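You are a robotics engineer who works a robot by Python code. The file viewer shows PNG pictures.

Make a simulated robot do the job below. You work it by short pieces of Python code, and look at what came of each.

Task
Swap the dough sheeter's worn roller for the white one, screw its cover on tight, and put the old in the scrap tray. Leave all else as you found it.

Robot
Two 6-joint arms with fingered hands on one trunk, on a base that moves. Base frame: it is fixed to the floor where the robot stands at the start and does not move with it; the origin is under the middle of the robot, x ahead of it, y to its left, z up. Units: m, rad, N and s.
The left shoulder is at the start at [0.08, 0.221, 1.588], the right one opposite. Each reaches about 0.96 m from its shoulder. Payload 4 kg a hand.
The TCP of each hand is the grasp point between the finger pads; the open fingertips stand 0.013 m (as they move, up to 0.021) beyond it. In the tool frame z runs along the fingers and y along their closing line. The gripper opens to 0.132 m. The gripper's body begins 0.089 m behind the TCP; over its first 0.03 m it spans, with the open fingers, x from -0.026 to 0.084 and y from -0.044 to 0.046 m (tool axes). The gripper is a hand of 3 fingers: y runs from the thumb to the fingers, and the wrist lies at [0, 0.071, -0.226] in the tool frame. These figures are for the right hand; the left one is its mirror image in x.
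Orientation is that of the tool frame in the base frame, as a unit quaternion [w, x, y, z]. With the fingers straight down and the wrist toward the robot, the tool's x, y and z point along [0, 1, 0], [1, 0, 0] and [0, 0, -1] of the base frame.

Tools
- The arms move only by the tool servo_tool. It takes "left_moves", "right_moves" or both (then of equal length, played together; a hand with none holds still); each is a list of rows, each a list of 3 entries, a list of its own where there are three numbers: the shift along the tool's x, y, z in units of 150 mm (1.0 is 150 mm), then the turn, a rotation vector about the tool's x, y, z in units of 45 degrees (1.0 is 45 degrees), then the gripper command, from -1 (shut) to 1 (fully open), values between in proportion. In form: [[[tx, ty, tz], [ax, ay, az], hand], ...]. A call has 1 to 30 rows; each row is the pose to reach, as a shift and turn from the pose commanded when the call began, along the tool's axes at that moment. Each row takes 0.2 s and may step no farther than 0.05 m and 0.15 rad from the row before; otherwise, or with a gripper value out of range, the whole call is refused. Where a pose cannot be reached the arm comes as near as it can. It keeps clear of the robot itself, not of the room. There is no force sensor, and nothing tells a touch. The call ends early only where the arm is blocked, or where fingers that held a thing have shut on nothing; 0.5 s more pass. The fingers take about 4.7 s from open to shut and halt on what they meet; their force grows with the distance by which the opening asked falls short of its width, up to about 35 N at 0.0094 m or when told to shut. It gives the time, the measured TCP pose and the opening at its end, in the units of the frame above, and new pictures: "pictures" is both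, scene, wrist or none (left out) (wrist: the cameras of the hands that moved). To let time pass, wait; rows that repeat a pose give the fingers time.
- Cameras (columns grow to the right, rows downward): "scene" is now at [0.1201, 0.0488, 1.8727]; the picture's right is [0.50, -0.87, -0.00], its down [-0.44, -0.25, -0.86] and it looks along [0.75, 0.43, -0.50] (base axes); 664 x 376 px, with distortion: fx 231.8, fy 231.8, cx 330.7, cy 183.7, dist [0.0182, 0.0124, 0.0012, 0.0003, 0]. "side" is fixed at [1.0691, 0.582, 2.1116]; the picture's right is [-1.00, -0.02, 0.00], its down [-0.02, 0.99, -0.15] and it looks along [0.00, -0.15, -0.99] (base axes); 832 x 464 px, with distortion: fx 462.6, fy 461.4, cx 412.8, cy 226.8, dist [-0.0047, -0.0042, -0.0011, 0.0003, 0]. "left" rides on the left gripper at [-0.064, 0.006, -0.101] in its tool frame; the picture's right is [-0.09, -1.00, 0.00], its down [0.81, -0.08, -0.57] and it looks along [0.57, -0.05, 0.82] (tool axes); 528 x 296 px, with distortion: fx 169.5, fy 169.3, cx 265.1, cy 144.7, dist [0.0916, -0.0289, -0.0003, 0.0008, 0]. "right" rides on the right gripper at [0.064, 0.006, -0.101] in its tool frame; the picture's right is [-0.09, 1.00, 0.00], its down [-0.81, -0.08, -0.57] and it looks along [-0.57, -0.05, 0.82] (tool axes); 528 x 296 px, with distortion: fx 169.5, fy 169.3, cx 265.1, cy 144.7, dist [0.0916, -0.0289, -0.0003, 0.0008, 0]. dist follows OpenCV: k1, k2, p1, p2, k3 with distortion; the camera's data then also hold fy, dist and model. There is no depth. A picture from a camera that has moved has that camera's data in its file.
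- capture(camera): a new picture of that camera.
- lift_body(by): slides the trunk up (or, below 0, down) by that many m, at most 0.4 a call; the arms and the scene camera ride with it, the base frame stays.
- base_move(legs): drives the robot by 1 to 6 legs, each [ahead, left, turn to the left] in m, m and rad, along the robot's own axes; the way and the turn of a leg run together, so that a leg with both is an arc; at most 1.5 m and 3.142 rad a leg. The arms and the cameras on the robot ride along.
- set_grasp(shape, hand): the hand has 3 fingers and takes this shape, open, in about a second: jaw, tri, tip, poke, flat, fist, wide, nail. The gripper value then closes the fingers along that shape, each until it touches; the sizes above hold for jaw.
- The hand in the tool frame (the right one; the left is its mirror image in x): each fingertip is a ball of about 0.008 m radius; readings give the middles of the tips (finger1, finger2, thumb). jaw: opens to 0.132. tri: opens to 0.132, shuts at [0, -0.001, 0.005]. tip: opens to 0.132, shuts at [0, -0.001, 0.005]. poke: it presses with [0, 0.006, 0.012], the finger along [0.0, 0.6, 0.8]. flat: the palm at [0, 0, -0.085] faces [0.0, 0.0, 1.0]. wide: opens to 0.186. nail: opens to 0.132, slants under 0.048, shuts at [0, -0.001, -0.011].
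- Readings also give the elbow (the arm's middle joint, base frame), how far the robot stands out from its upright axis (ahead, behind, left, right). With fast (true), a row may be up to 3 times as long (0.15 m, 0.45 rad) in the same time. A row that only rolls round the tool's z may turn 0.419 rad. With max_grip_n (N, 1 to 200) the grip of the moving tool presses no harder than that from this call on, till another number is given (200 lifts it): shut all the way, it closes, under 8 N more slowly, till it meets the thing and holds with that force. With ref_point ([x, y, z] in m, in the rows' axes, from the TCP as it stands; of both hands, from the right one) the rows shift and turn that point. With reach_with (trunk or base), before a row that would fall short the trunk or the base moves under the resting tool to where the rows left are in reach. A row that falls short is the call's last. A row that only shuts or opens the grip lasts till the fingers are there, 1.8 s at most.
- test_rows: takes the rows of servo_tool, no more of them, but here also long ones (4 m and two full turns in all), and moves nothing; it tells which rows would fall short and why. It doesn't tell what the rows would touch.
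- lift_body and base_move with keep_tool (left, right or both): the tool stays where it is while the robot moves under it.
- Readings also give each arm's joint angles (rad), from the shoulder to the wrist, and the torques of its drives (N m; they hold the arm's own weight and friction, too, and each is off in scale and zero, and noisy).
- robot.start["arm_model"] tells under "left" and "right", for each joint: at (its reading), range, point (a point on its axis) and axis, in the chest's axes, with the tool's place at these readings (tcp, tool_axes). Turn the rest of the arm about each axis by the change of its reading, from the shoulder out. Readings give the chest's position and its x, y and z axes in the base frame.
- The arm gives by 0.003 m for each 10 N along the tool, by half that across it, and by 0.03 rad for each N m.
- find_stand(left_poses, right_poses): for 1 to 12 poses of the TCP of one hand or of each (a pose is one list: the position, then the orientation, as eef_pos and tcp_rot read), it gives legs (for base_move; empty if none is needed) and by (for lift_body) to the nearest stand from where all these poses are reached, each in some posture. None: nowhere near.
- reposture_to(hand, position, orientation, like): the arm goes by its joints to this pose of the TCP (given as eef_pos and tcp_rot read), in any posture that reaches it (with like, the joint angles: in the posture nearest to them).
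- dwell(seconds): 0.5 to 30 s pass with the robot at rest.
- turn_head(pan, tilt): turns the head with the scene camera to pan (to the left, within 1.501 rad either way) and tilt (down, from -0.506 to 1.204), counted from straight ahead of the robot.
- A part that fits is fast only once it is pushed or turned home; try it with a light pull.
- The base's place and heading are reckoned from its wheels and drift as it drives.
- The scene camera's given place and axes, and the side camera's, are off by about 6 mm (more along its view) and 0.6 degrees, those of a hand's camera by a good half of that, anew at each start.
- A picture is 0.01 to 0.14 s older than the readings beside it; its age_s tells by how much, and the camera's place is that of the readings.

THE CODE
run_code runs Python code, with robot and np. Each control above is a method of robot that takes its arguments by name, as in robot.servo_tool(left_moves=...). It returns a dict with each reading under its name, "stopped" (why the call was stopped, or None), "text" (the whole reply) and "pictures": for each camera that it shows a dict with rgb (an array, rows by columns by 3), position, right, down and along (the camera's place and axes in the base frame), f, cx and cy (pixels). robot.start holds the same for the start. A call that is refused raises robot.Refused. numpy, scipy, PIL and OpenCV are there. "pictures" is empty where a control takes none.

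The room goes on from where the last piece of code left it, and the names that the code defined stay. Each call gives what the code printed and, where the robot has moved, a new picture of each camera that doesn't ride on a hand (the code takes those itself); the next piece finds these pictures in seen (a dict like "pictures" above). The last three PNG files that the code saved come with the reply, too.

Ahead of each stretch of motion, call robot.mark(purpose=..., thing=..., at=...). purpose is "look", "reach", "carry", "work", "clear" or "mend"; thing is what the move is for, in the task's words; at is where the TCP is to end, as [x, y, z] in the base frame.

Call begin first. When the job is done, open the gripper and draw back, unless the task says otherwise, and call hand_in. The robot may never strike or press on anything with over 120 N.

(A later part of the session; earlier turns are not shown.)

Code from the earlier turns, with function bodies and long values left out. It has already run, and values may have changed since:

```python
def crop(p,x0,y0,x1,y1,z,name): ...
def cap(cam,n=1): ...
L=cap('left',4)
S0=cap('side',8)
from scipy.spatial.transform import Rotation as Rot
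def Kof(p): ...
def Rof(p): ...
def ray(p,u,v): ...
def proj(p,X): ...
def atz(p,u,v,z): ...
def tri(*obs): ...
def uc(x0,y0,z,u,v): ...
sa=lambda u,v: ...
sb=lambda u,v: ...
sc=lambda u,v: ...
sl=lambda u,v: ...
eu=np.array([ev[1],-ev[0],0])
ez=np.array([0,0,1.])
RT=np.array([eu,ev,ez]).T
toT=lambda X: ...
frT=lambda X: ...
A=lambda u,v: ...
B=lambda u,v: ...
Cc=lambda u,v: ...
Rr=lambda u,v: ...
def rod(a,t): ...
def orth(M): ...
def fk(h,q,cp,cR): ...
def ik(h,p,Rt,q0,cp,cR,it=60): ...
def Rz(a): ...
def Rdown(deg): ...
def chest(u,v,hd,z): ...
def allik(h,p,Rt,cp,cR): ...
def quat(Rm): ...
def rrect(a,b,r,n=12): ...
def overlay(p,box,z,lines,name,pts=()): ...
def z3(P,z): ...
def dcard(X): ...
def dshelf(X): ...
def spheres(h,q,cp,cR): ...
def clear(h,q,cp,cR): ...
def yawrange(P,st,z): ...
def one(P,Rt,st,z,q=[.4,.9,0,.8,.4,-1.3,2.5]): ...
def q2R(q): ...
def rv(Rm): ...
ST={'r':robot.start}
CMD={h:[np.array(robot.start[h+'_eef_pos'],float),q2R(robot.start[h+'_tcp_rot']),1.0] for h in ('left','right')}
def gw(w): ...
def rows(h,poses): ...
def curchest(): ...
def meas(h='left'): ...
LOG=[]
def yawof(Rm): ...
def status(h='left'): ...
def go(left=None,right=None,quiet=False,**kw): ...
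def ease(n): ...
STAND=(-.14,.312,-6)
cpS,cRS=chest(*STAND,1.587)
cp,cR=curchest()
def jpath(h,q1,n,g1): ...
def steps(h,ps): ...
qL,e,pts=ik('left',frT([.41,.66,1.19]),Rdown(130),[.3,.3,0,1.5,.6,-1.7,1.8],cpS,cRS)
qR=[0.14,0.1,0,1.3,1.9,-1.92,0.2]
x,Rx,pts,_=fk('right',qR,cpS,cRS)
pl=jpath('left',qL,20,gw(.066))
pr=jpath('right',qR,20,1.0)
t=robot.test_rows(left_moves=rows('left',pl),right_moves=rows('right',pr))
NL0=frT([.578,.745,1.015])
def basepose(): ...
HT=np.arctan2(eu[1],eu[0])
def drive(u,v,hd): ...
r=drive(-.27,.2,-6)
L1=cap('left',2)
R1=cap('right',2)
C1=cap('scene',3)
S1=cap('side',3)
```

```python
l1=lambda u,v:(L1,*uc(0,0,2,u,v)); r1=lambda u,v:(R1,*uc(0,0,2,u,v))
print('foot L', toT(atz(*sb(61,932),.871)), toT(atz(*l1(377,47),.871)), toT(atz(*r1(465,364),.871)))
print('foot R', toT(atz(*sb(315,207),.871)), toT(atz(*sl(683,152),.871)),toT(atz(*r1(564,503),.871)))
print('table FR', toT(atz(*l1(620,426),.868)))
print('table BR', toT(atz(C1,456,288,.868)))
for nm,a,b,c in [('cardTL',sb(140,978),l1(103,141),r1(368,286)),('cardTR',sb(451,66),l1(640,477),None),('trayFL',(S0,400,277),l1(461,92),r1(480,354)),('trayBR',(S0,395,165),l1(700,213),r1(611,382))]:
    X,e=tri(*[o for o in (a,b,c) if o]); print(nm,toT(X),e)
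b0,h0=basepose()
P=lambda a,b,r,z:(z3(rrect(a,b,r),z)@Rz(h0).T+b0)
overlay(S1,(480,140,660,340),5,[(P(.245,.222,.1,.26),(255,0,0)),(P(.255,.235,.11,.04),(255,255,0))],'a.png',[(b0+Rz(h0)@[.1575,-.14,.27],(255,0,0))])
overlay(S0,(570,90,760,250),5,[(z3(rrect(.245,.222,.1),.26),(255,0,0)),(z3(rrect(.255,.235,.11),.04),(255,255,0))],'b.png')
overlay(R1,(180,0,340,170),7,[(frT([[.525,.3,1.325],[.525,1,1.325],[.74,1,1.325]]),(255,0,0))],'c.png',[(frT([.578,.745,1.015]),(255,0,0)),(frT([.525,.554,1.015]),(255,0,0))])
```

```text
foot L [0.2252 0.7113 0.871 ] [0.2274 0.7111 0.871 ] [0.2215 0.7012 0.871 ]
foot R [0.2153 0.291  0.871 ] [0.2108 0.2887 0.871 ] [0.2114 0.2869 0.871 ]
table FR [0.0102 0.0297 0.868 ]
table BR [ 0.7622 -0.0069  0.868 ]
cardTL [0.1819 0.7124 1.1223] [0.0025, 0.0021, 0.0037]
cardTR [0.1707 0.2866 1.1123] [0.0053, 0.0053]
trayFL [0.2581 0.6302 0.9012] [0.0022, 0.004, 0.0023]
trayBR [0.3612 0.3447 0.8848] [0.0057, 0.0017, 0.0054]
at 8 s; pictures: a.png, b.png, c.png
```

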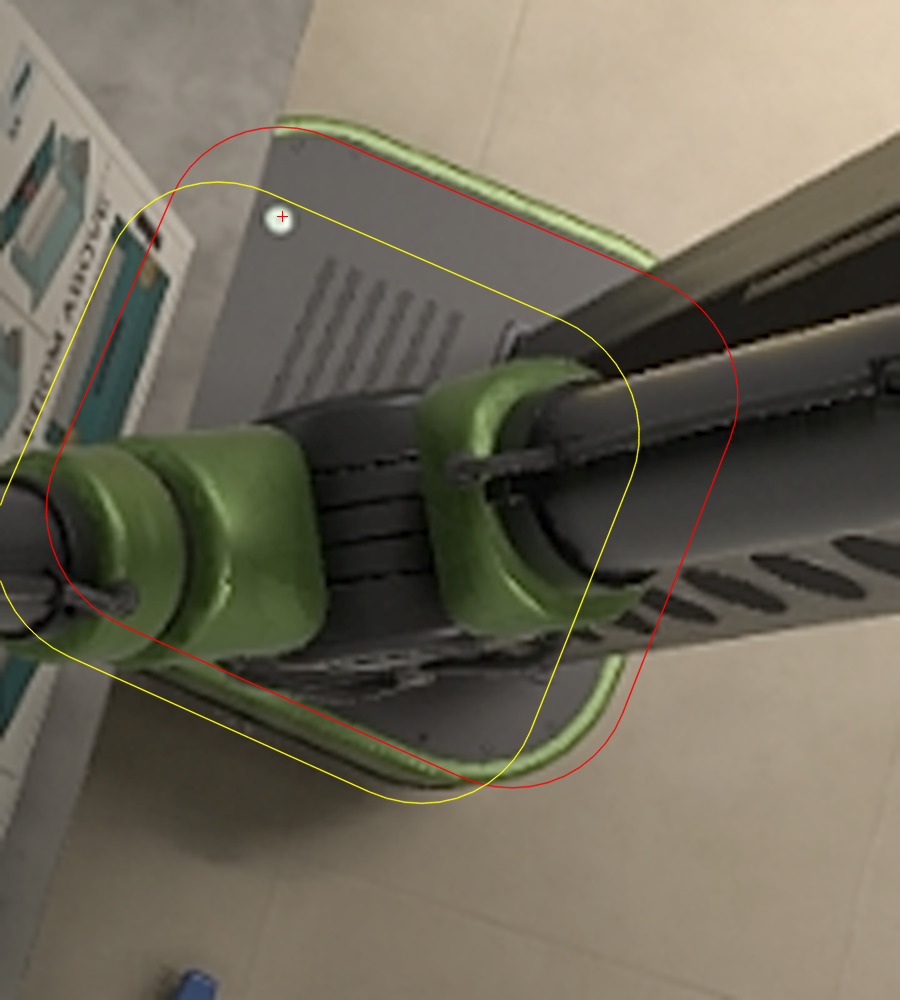

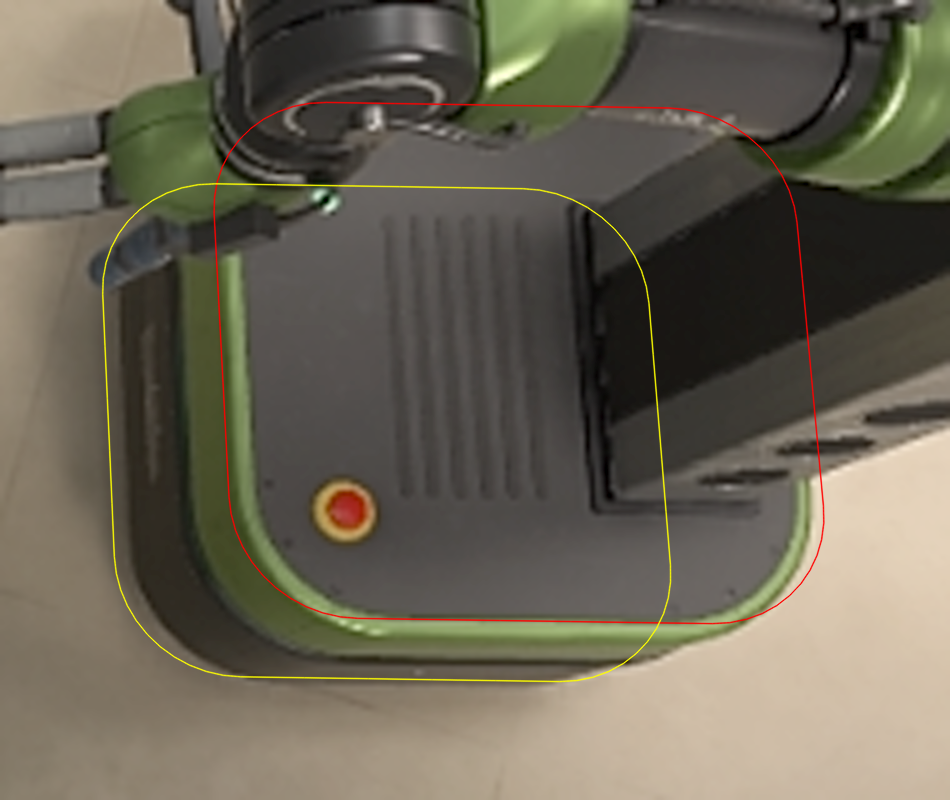

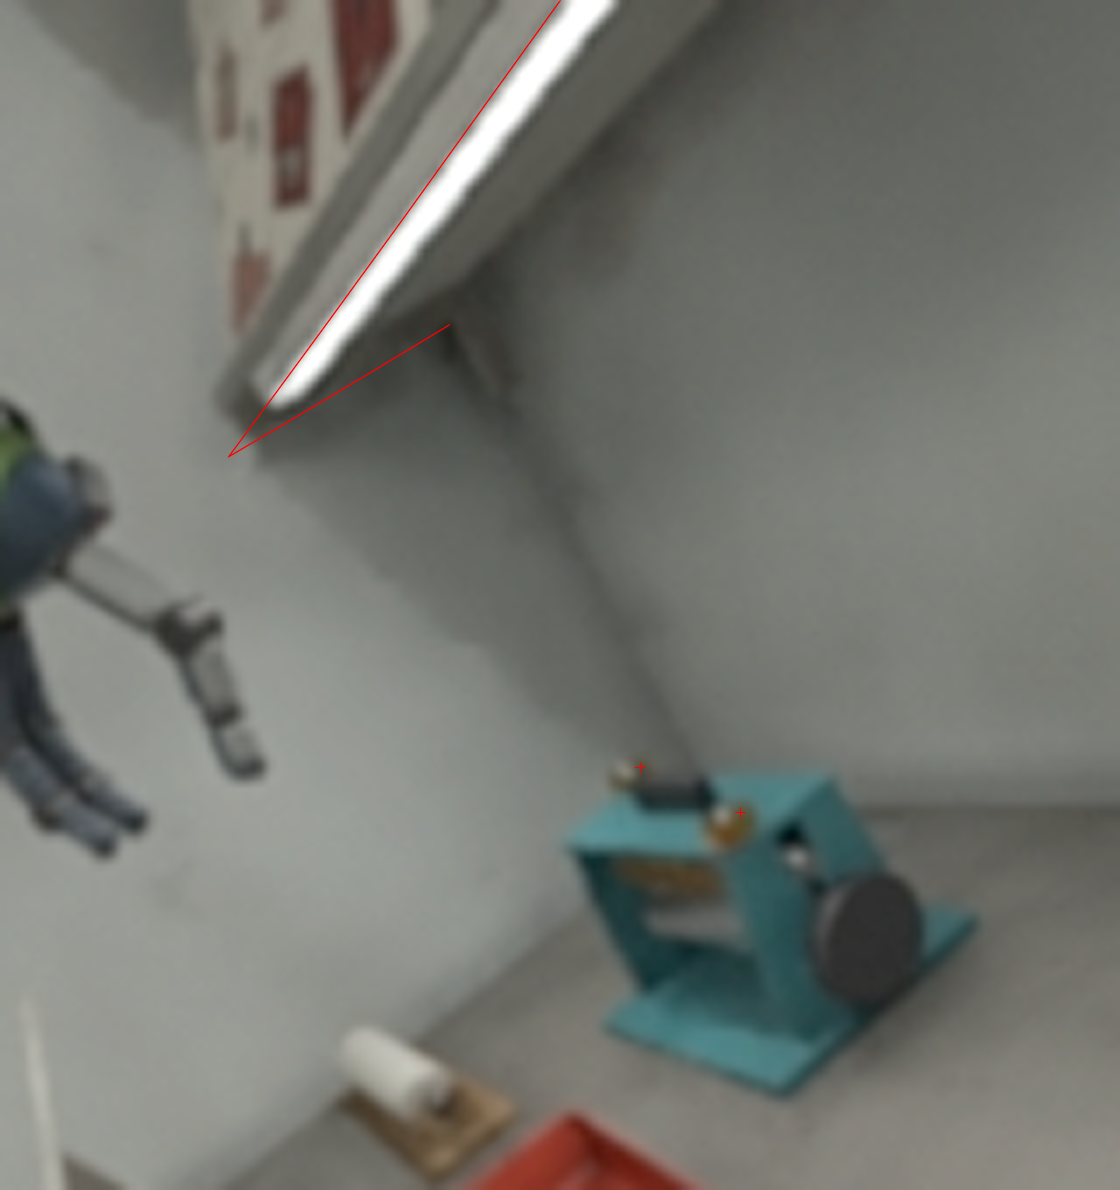

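```python
robot.mark(purpose='reach',thing="cover's left nut",at=NL0.tolist())
r=drive(-.137,.308,-7); print(r['text'])
L2=cap('left',2); R2=cap('right',4); C2=cap('scene',4); S2=cap('side',3)
crop(L2,0,0,528,296,2,'a.png'); crop(R2,0,0,528,296,3,'b.png'); crop(C2,270,240,400,340,8,'c.png')
```

```text
base [-0.1361  0.3056  0.    ] -7.384939693120622 None
left t 10.8 stop None T [0.4245 0.6352 1.186 ] yaw 128.5 err mm [-3.  -3.4  0.9] deg [-0.08  0.23  0.06] w 0.0661 chest z 1.5872
   q [ 0.539  0.3    0.     1.904  0.712 -1.902  2.183] tau [-1.34 15.05  0.    5.21  0.19  0.29 -0.1 ]
clock: 10.8
left_eef_pos: [1.2659, 0.4831, 1.186]
left_tcp_rot: [-0.005, -0.186, 0.983, 0.002]
left_grip_width: 0.0661
left_shape: jaw
left_fingertips: [[-0.0114, 0.0415, 0.0048], [0.0123, 0.041, 0.0049], [0.0001, -0.0422, 0.004]]
left_joint angles: [0.539, 0.3, 0.0, 1.904, 0.712, -1.902, 2.183]
left_joint torques: [-1.34, 15.05, 0.0, 5.21, 0.19, 0.29, -0.1]
left_elbow: [0.9453, 0.5124, 1.2413]
right_eef_pos: [1.0945, 0.0603, 1.1808]
right_tcp_rot: [-0.381, 0.657, 0.071, 0.646]
right_grip_width: 0.1321
right_shape: jaw
right_fingertips: [[0.0121, 0.0747, 0.0048], [-0.0119, 0.0737, 0.0053], [0.0001, -0.0746, 0.0034]]
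right_joint angles: [0.143, 0.096, 0.0, 1.312, 1.904, -1.923, 0.209]
right_joint torques: [-0.09, 11.54, -1.12, 6.09, 0.82, 0.21, -0.28]
right_elbow: [0.675, 0.0532, 1.219]
trunk travel left (down, up): [-0.84, 0.0]
robot x, y, heading: [0.6332, 0.3327, -0.427]
stands out: [0.612, 0.29, 0.511, 0.335]
chest position: [0.636, 0.3304, 1.5872]
chest axes: [[0.9103, -0.4141, -0.0012], [0.4141, 0.9103, 0.0001], [0.001, -0.0006, 1.0]]
head pan, tilt: [0.522, 0.525]
at 11 s; pictures: scene, side, a.png, b.png, c.png
```

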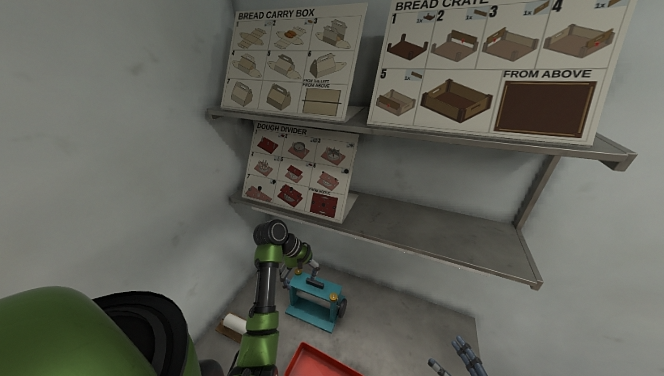

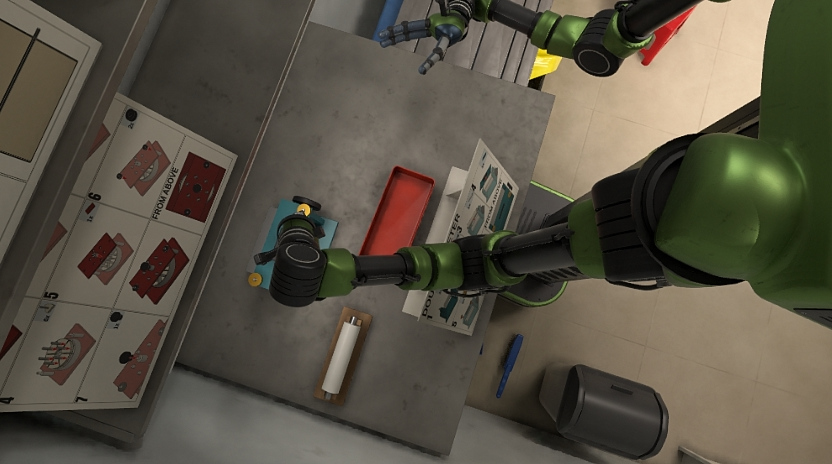

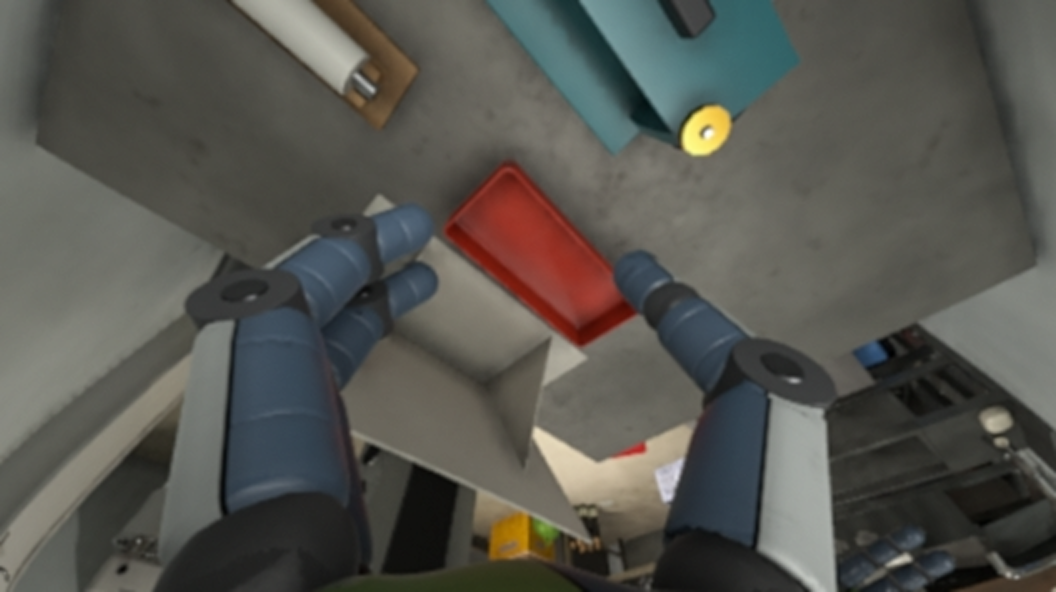

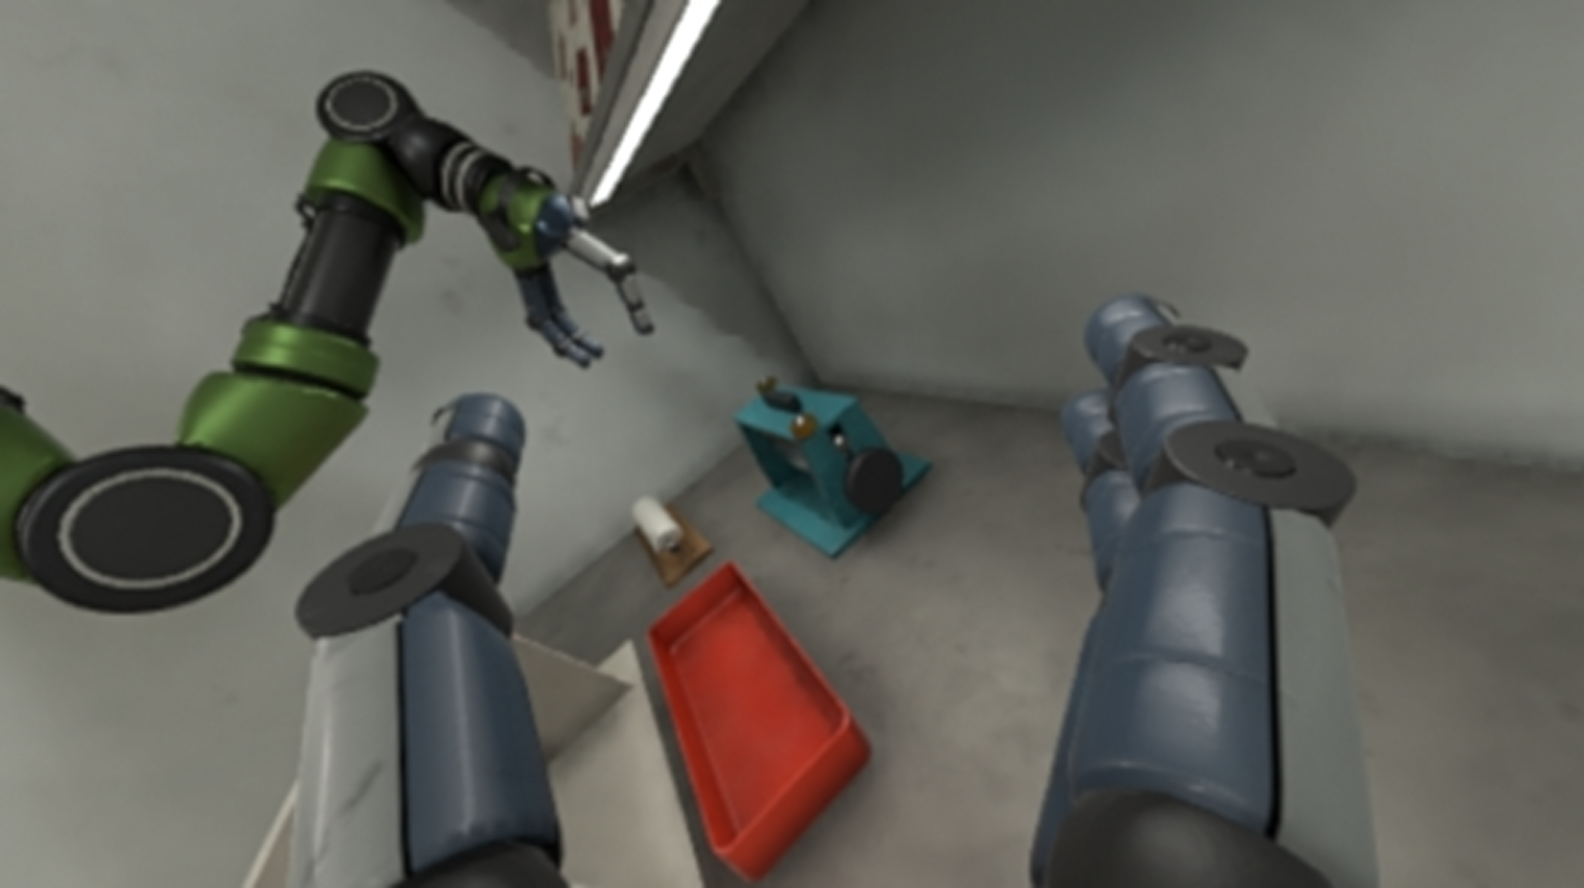

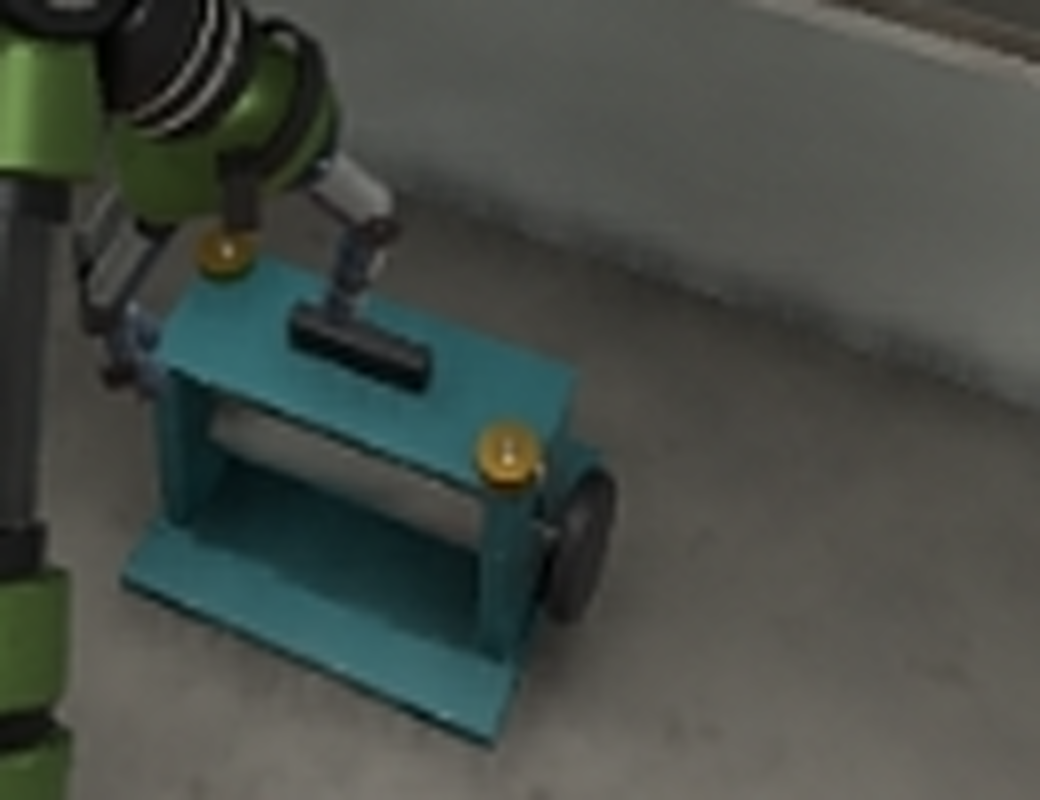

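```python
l2=lambda u,v:(L2,*uc(0,0,2,u,v)); r2=lambda u,v:(R2,*uc(0,0,3,u,v)); c2=lambda u,v:(C2,*uc(270,240,8,u,v))
def T3(*o):
    X,e=tri(*o); return toT(X),e
print('lamp end',T3(r2(598,203),r1(440,114),A(135,712),(C1,259,189)))
print('nutR',T3(l2(707,129),r2(803,422),c2(508,452)),T3(l2(707,129),r2(803,422),c2(508,452),sa(368,202)))
print('cover BR',T3(l2(800,61),r2(856,397),c2(577,368)))
print('cover FL',T3(r2(737,415),c2(147,349),sa(260,615)))
print('base FR',T3(l2(615,153),r2(833,552),c2(496,734)))
print('handle R',T3(l2(696,24),c2(424,360),sa(278,296)))
print('nutL',T3(r2(765,383),c2(226,250),sa(125,548)))
def tw(X): # table coords of a line's plane: (u,z) direction seen from a camera
    pass
for nm,o in [('R2 lamp lo',r2(722,0)),('R2 lamp hi',r2(692,0)),('R2 lamp lo',r2(670,100)),('R2 lamp hi',r2(645,100)),('R1 lo',r1(538,0)),('R1 hi',r1(521,0)),('C0',A(500,842)),('C1',(C1,400,224))]:
    a,d=ray(*o); a=toT(a); d=d@RT; print(nm,[ (u,round(a[2]+d[2]*(u-a[0])/d[0],3)) for u in (.52,.54,.56)])
def FKcheck(h='left'):
    cp,cR=curchest(); x,Rx,P,_=fk(h,ST['r'][h+'_joint angles'],cp,cR); return (x-meas(h)[0])@RT, np.round(clear(h,ST['r'][h+'_joint angles'],cp,cR),3)
print(FKcheck())
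```

```text
lamp end (array([0.5515, 0.9049, 1.3268]), [0.0034, 0.0017, 0.0026, 0.0044])
nutR (array([0.521 , 0.5543, 1.016 ]), [0.0032, 0.0026, 0.0053]) (array([0.5218, 0.5536, 1.0163]), [0.0042, 0.0035, 0.0043, 0.0029])
cover BR (array([0.5851, 0.5418, 1.004 ]), [0.0041, 0.003, 0.0067])
cover FL (array([0.5107, 0.7542, 1.0041]), [0.001, 0.0032, 0.0027])
base FR (array([0.4647, 0.5398, 0.875 ]), [0.005, 0.0031, 0.0072])
handle R (array([0.5473, 0.6113, 1.0216]), [0.0073, 0.0055, 0.0025])
nutL (array([0.5727, 0.7423, 1.0198]), [0.0047, 0.0034, 0.0025])
R2 lamp lo [(0.52, np.float64(1.303)), (0.54, np.float64(1.312)), (0.56, np.float64(1.321))]
R2 lamp hi [(0.52, np.float64(1.315)), (0.54, np.float64(1.326)), (0.56, np.float64(1.336))]
R2 lamp lo [(0.52, np.float64(1.3)), (0.54, np.float64(1.309)), (0.56, np.float64(1.318))]
R2 lamp hi [(0.52, np.float64(1.314)), (0.54, np.float64(1.325)), (0.56, np.float64(1.335))]
R1 lo [(0.52, np.float64(1.309)), (0.54, np.float64(1.314)), (0.56, np.float64(1.32))]
R1 hi [(0.52, np.float64(1.322)), (0.54, np.float64(1.329)), (0.56, np.float64(1.335))]
C0 [(0.52, np.float64(1.34)), (0.54, np.float64(1.33)), (0.56, np.float64(1.32))]
C1 [(0.52, np.float64(1.352)), (0.54, np.float64(1.336)), (0.56, np.float64(1.321))]
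(array([-0.0045, -0.0001,  0.0018]), array([0.083, 0.041]))
at 11 s; pictures: none, as the robot has not moved
```

```python
SHELF=dict(u=.535,z0=1.322,z1=1.39)
for h in CMD: CMD[h][0],CMD[h][1]=meas(h)
def path(wps,ds=.03,da=.12,start=None,h='left',nmin=1,smooth=True):
    # wps: list of (pos in table coords, R, grip); evenly timed rows through the waypoints
    s0=start or CMD[h]; W=[(np.array(s0[0]),s0[1],s0[2])]+[(frT(p),Rm,g) for p,Rm,g in wps]
    c=[max(np.linalg.norm(b[0]-a[0])/ds,np.linalg.norm(rv(b[1]@a[1].T))/da,1e-6) for a,b in zip(W,W[1:])]
    cum=np.r_[0,np.cumsum(c)]; n=max(nmin,int(np.ceil(cum[-1]))); 
    if n>=3: n+=1
    out=[]
    for t in ease(n)*cum[-1]:
        i=min(np.searchsorted(cum,t-1e-9)-1,len(c)-1); i=max(i,0); f=min(1,(t-cum[i])/c[i]); a,b=W[i],W[i+1]
        out.append((a[0]+f*(b[0]-a[0]),Rot.from_rotvec(f*rv(b[1]@a[1].T)).as_matrix()@a[1],b[2]))
    return out
def check(ps,h='left',verbose=True,lim=.008):
    cp,cR=curchest(); q=np.array(ST['r'][h+'_joint angles'],float); off=meas(h)[0]-fk(h,q,cp,cR)[0]; cp=cp+off; res=[]; Q=[]
    for p,Rm,g in ps:
        q,e,_=ik(h,p,Rm,q,cp,cR); res.append((e,*clear(h,q,cp,cR))); Q.append(q)
    res=np.array(res); Q=np.array(Q)
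    ok=res[:,0].max()<1e-3 and res[:,1:].min()>lim
    if verbose or not ok: print('n',len(ps),'ikerr %.4f card %.3f shelf %.3f'%(res[:,0].max(),res[:,1].min(),res[:,2].min()),'qend',q.round(2),'q4min %.2f q6min %.2f q7max %.2f'%(Q[:,3].min(),Q[:,5].min(),Q[:,6].max()))
    return ok
def mv(ps,quiet=False,lim=.008,**kw):
    assert check(ps,verbose=not quiet,lim=lim)
    for i in range(0,len(ps),30): r=go(left=ps[i:i+30],quiet=quiet,**kw)
    return r
V={}
def look(name,n=3,z=3,f='a.png'):
    p=cap('left',n); p['tcp']=meas(); p['cmd']=[np.array(c) for c in CMD['left']]; p['tips']=np.array(ST['r']['left_fingertips']); p['q']=np.array(ST['r']['left_joint angles']); V[name]=p
    if f: crop(p,0,0,528,296,z,f)
    return p
L2['tcp']=meas(); L2['tips']=np.array(ST['r']['left_fingertips']); V['L2']=L2
NR=np.array([.5215,.554,1.012])
robot.mark(purpose='reach',thing="cover's right nut",at=frT(NR).tolist())
mv(path([([.485,.575,1.06],Rdown(100),gw(.06))]))
look('v1'); R3=cap('right',3); crop(R3,0,0,400,250,3,'b.png')
```

```text
n 7 ikerr 0.0000 card 0.068 shelf 0.022 qend [ 0.39  0.38  0.    1.4   0.71 -1.78  1.64] q4min 1.40 q6min -1.89 q7max 2.14
left t 12.8 stop None T [0.4867 0.5769 1.0593] yaw 100.3 err mm [ 1.7  1.9 -0.7] deg [0.03 0.36 0.31] w 0.059 chest z 1.5875
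   q [ 0.389  0.379  0.     1.403  0.716 -1.785  1.648] tau [-1.23 17.09  0.52  5.86  0.33 -0.09 -0.06]
at 13 s; pictures: scene, side, a.png, b.png
```

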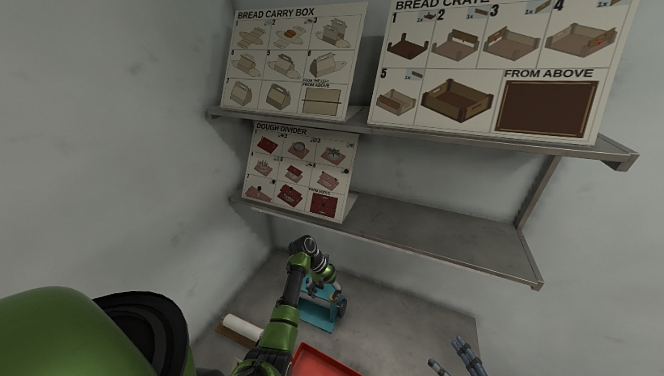

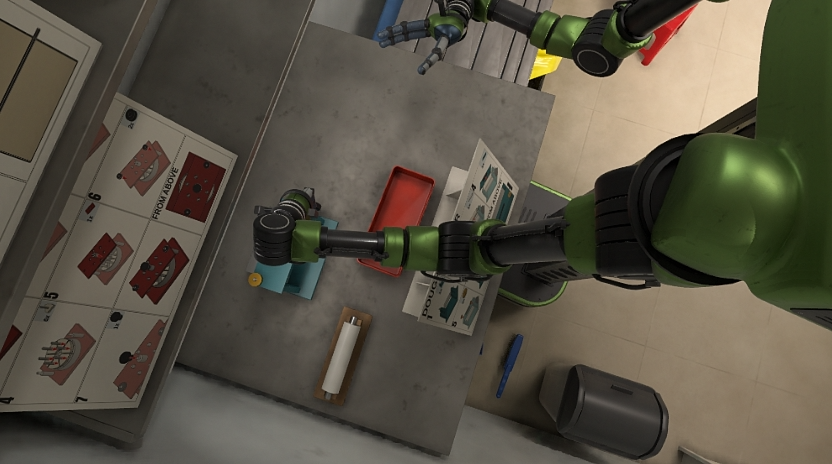

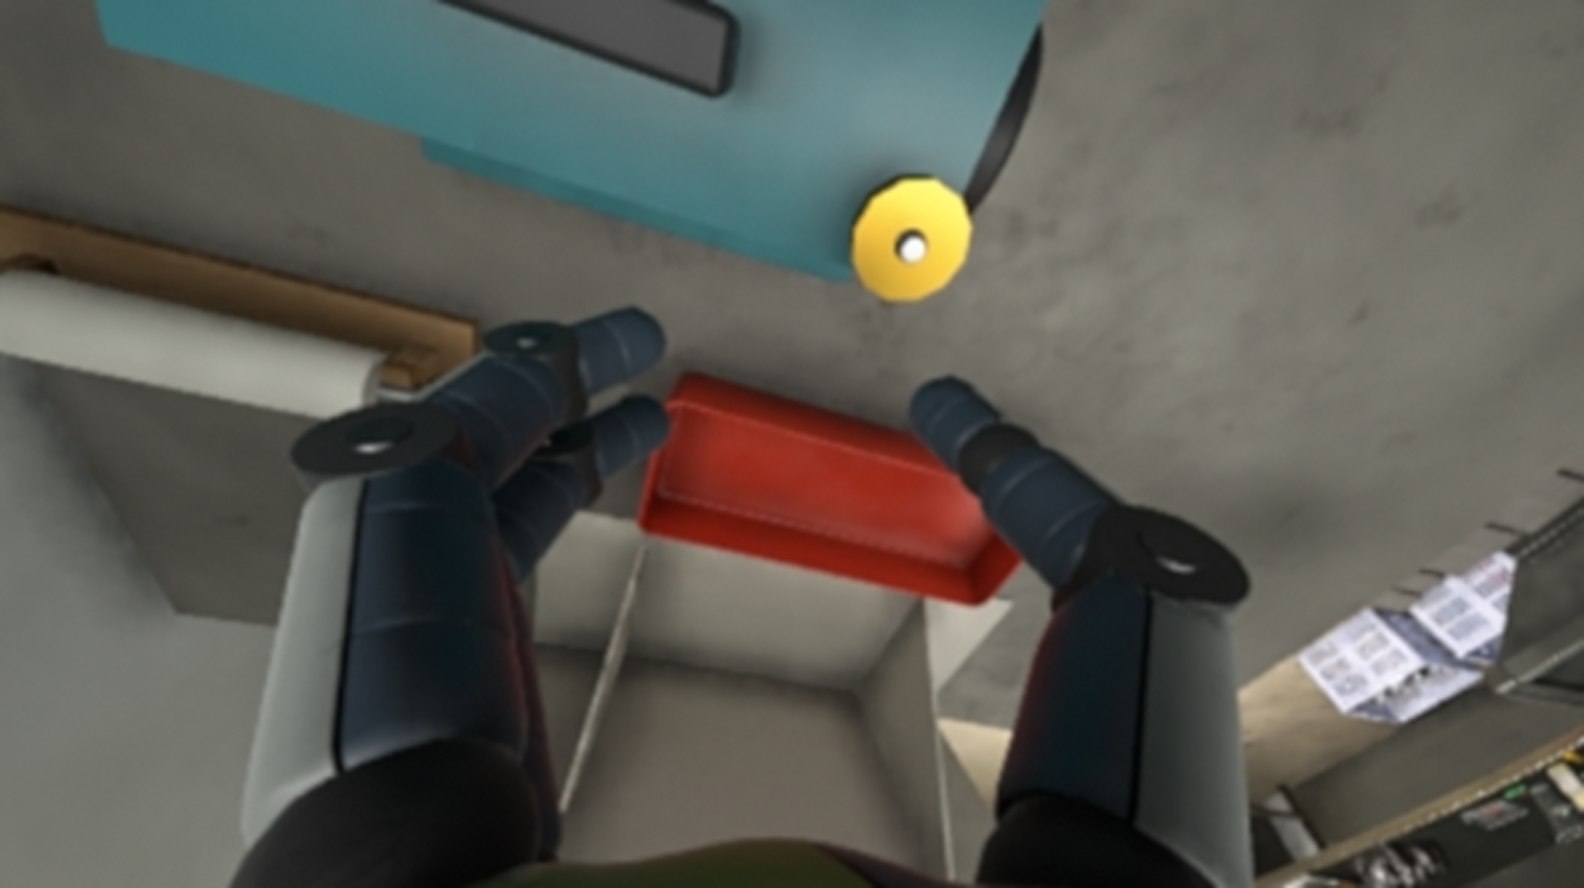

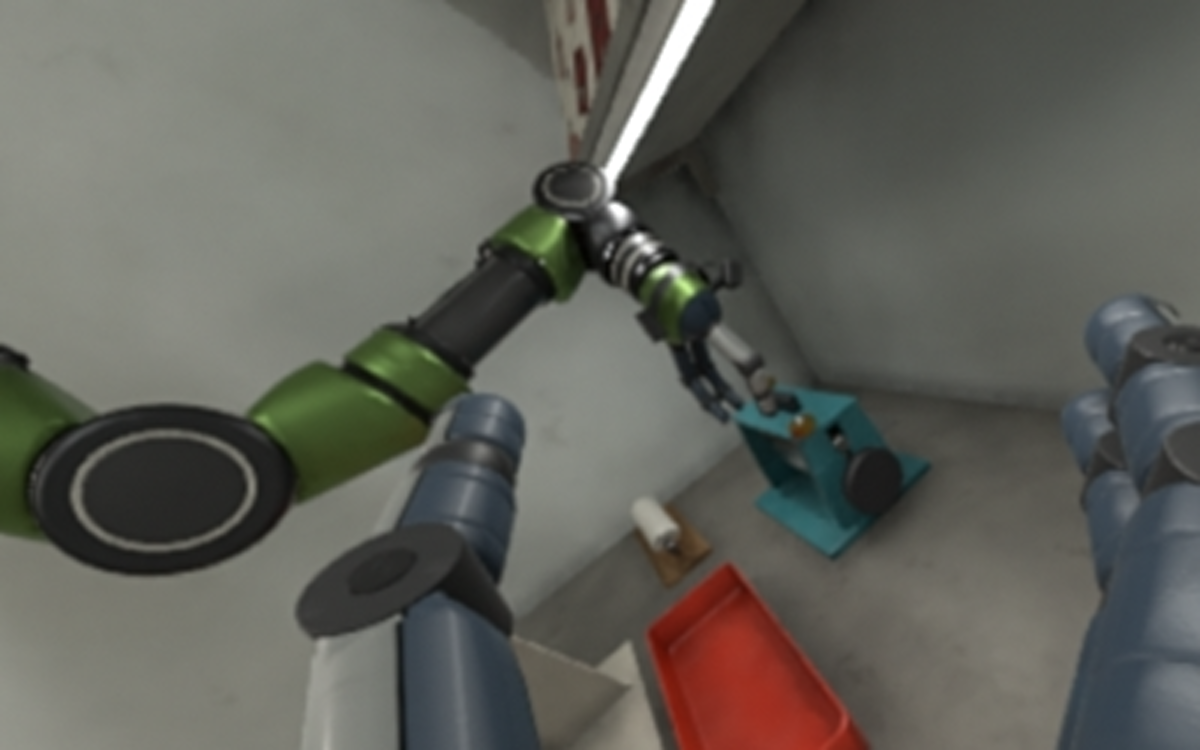

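```python
def circ(c,r,n=40,nrm=ez):
    nrm=np.array(nrm,float)/np.linalg.norm(nrm); a=np.cross(nrm,[1,0,0.01]); a/=np.linalg.norm(a); b=np.cross(nrm,a); t=np.linspace(0,2*np.pi,n)
    return np.array(c)+r*(np.outer(np.cos(t),a)+np.outer(np.sin(t),b))
def tiplines(p):
    x,Rx=p['tcp']; return [(circ(x+Rx@t,.008,nrm=x+Rx@t-p['position']),(255,0,0)) for t in p['tips']]
L['tcp']=(np.array(robot.start['left_eef_pos']),q2R(robot.start['left_tcp_rot'])); L['tips']=np.array(robot.start['left_fingertips'])
for p in (L,L2,V['v1']):
    x,Rx=p['tcp']; print(Rx.T@(p['position']-x),(Rx.T@Rof(p)).T.ravel())
v1=lambda u,v:(V['v1'],*uc(0,0,3,u,v))
print('nut top',T3(v1(912,242),l2(706,131)),T3(v1(912,242),l2(706,131),r2(803,424)))
print('coverFL',T3(v1(107,45),r2(737,415),c2(147,349),sa(260,615)))
print('baseFR',T3(v1(848,282),l2(615,153)),T3(v1(848,282),r2(833,552)))
overlay(V['v1'],(170,40,350,170),8,tiplines(V['v1'])+[(circ(frT([.5215,.554,1.016]),.016),(255,0,0))],'a.png')
overlay(L,(110,70,410,190),5,tiplines(L),'b.png')
overlay(R3,(225,105,320,190),12,tiplines(V['v1']),'c.png')
```

```text
[-0.0648  0.0057 -0.1009] [-0.0933 -0.9956 -0.0028  0.8151 -0.0748 -0.5745  0.5718 -0.0559  0.8185]
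[-0.0648  0.0076 -0.1   ] [-0.096  -0.9954  0.0011  0.8151 -0.0793 -0.5738  0.5713 -0.0542  0.819 ]
[-0.0635  0.0067 -0.1021] [-0.0907 -0.9959 -0.0038  0.8155 -0.0721 -0.5742  0.5716 -0.0552  0.8187]
nut top (array([0.5192, 0.5531, 1.0099]), [0.001, 0.001]) (array([0.5186, 0.5548, 1.0139]), [0.0017, 0.0011, 0.0013])
coverFL (array([0.5093, 0.7529, 1.0049]), [0.0033, 0.0017, 0.0041, 0.0022])
baseFR (array([0.4621, 0.5409, 0.8689]), [0.002, 0.002]) (array([0.4624, 0.5405, 0.8753]), [0.0007, 0.0007])
at 13 s; pictures: a.png, b.png, c.png
```

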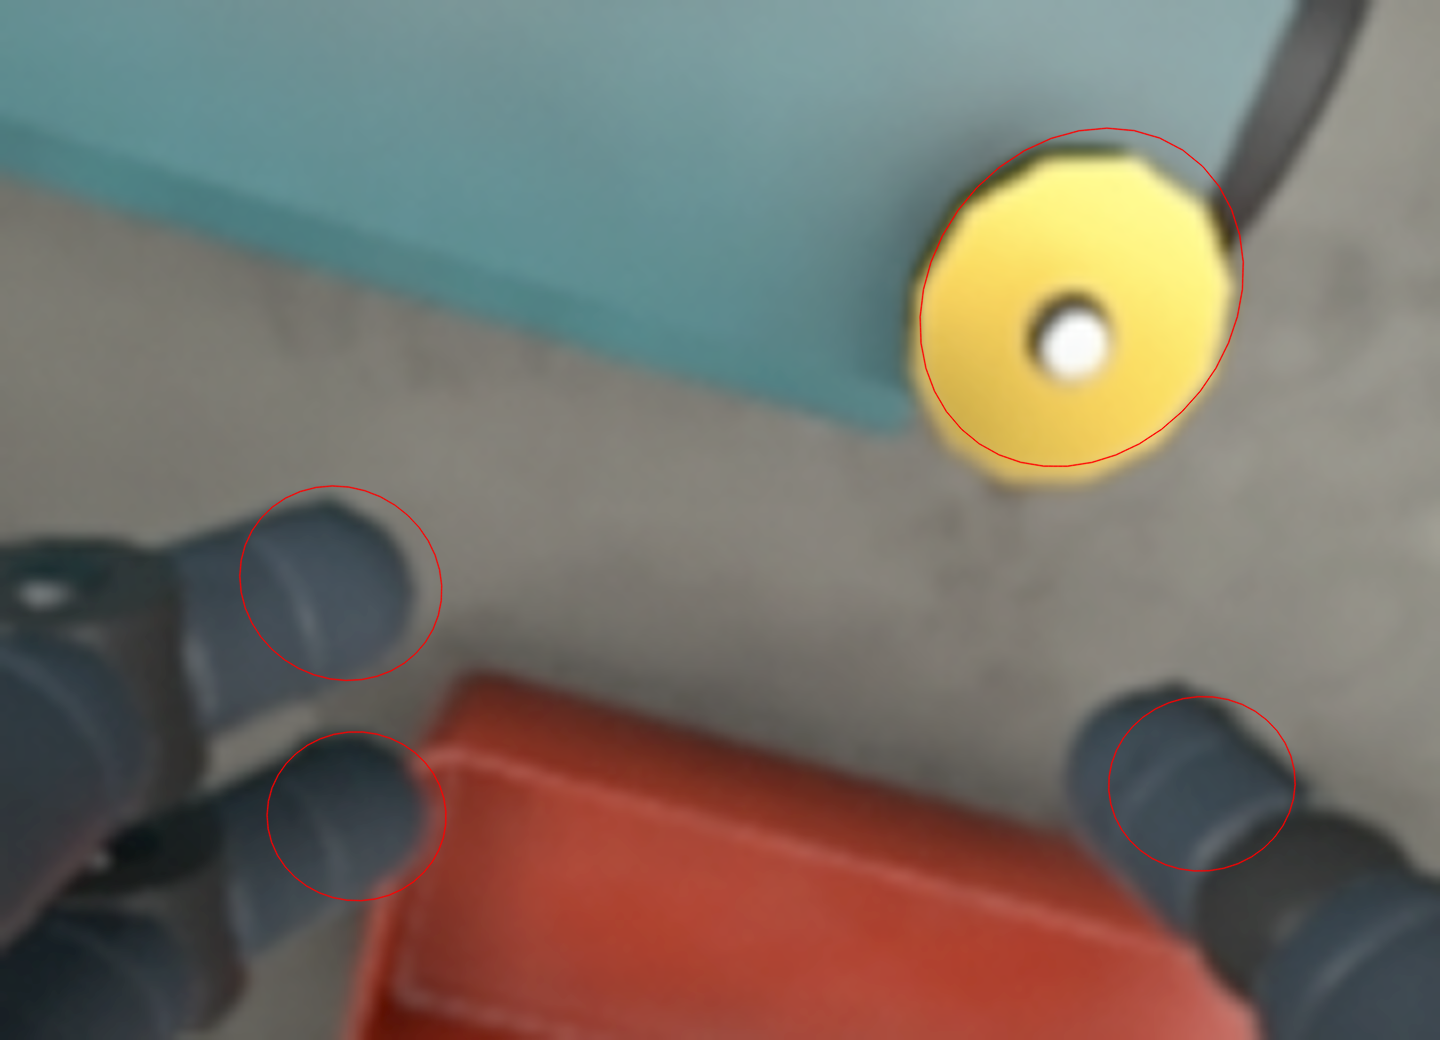

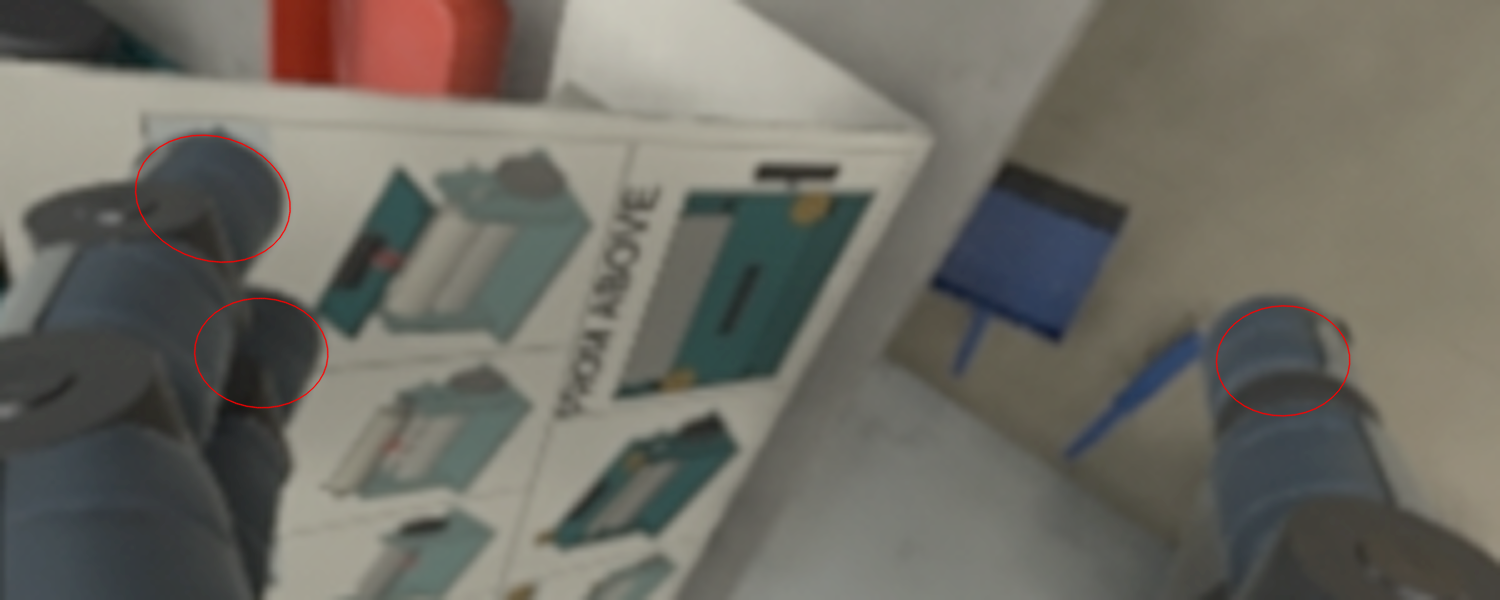

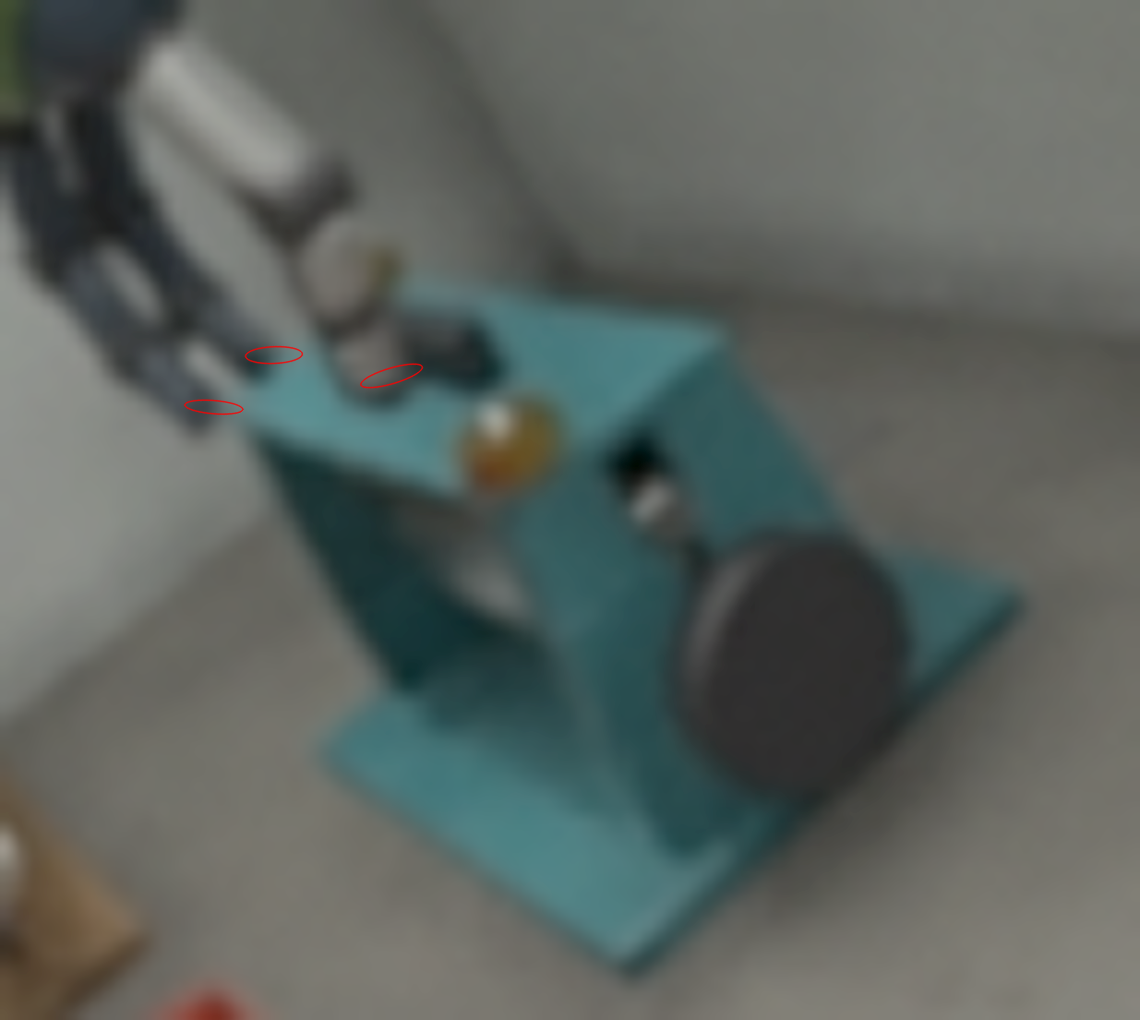

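```python
mv(path([([.505,.563,1.043],Rdown(80),gw(.055)),([.519,.553,1.036],Rdown(65),gw(.055))],ds=.015))
look('v2',z=3); R4=cap('right',3); crop(R4,150,20,330,190,6,'b.png')
overlay(V['v2'],(200,50,330,170),10,tiplines(V['v2'])+[(circ(frT([.519,.554,1.015]),.016),(255,0,0))],'c.png');
```

```text
n 7 ikerr 0.0000 card 0.069 shelf 0.006 qend [ 0.31  0.59  0.    1.    0.6  -1.96  1.09] q4min 1.00 q6min -1.96 q7max 1.60
Traceback (most recent call last):
  File "code17", line 2, in <module>
    mv(path([([.505,.563,1.043],Rdown(80),gw(.055)),([.519,.553,1.036],Rdown(65),gw(.055))],ds=.015))
    ~~^^^^^^^^^^^^^^^^^^^^^^^^^^^^^^^^^^^^^^^^^^^^^^^^^^^^^^^^^^^^^^^^^^^^^^^^^^^^^^^^^^^^^^^^^^^^^^^
  File "code15", line 24, in mv
    assert check(ps,verbose=not quiet,lim=lim)
           ~~~~~^^^^^^^^^^^^^^^^^^^^^^^^^^^^^^
AssertionError
at 13 s; pictures: none, as the robot has not moved
```

```python
mv(path([([.503,.561,1.038],Rdown(80),gw(.055)),([.519,.553,1.030],Rdown(66),gw(.055))],ds=.015))
look('v2',z=3); R4=cap('right',3); crop(R4,150,20,330,190,6,'b.png')
overlay(V['v2'],(200,50,330,170),10,tiplines(V['v2'])+[(circ(frT([.519,.554,1.015]),.016),(255,0,0))],'c.png');
```

```text
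n 6 ikerr 0.0000 card 0.069 shelf 0.011 qend [ 0.31  0.59  0.    0.98  0.61 -1.94  1.09] q4min 0.98 q6min -1.94 q7max 1.60
left t 14.5 stop None T [0.5201 0.5527 1.0272] yaw 66.1 err mm [ 1.1 -0.3 -2.8] deg [0.   0.   0.12] w 0.0551 chest z 1.5875
   q [ 0.309  0.593  0.     0.963  0.604 -1.93   1.08 ] tau [-0.88 20.18  0.31  5.96  0.3  -0.43 -0.07]
at 14 s; pictures: scene, side, a.png, b.png, c.png
```

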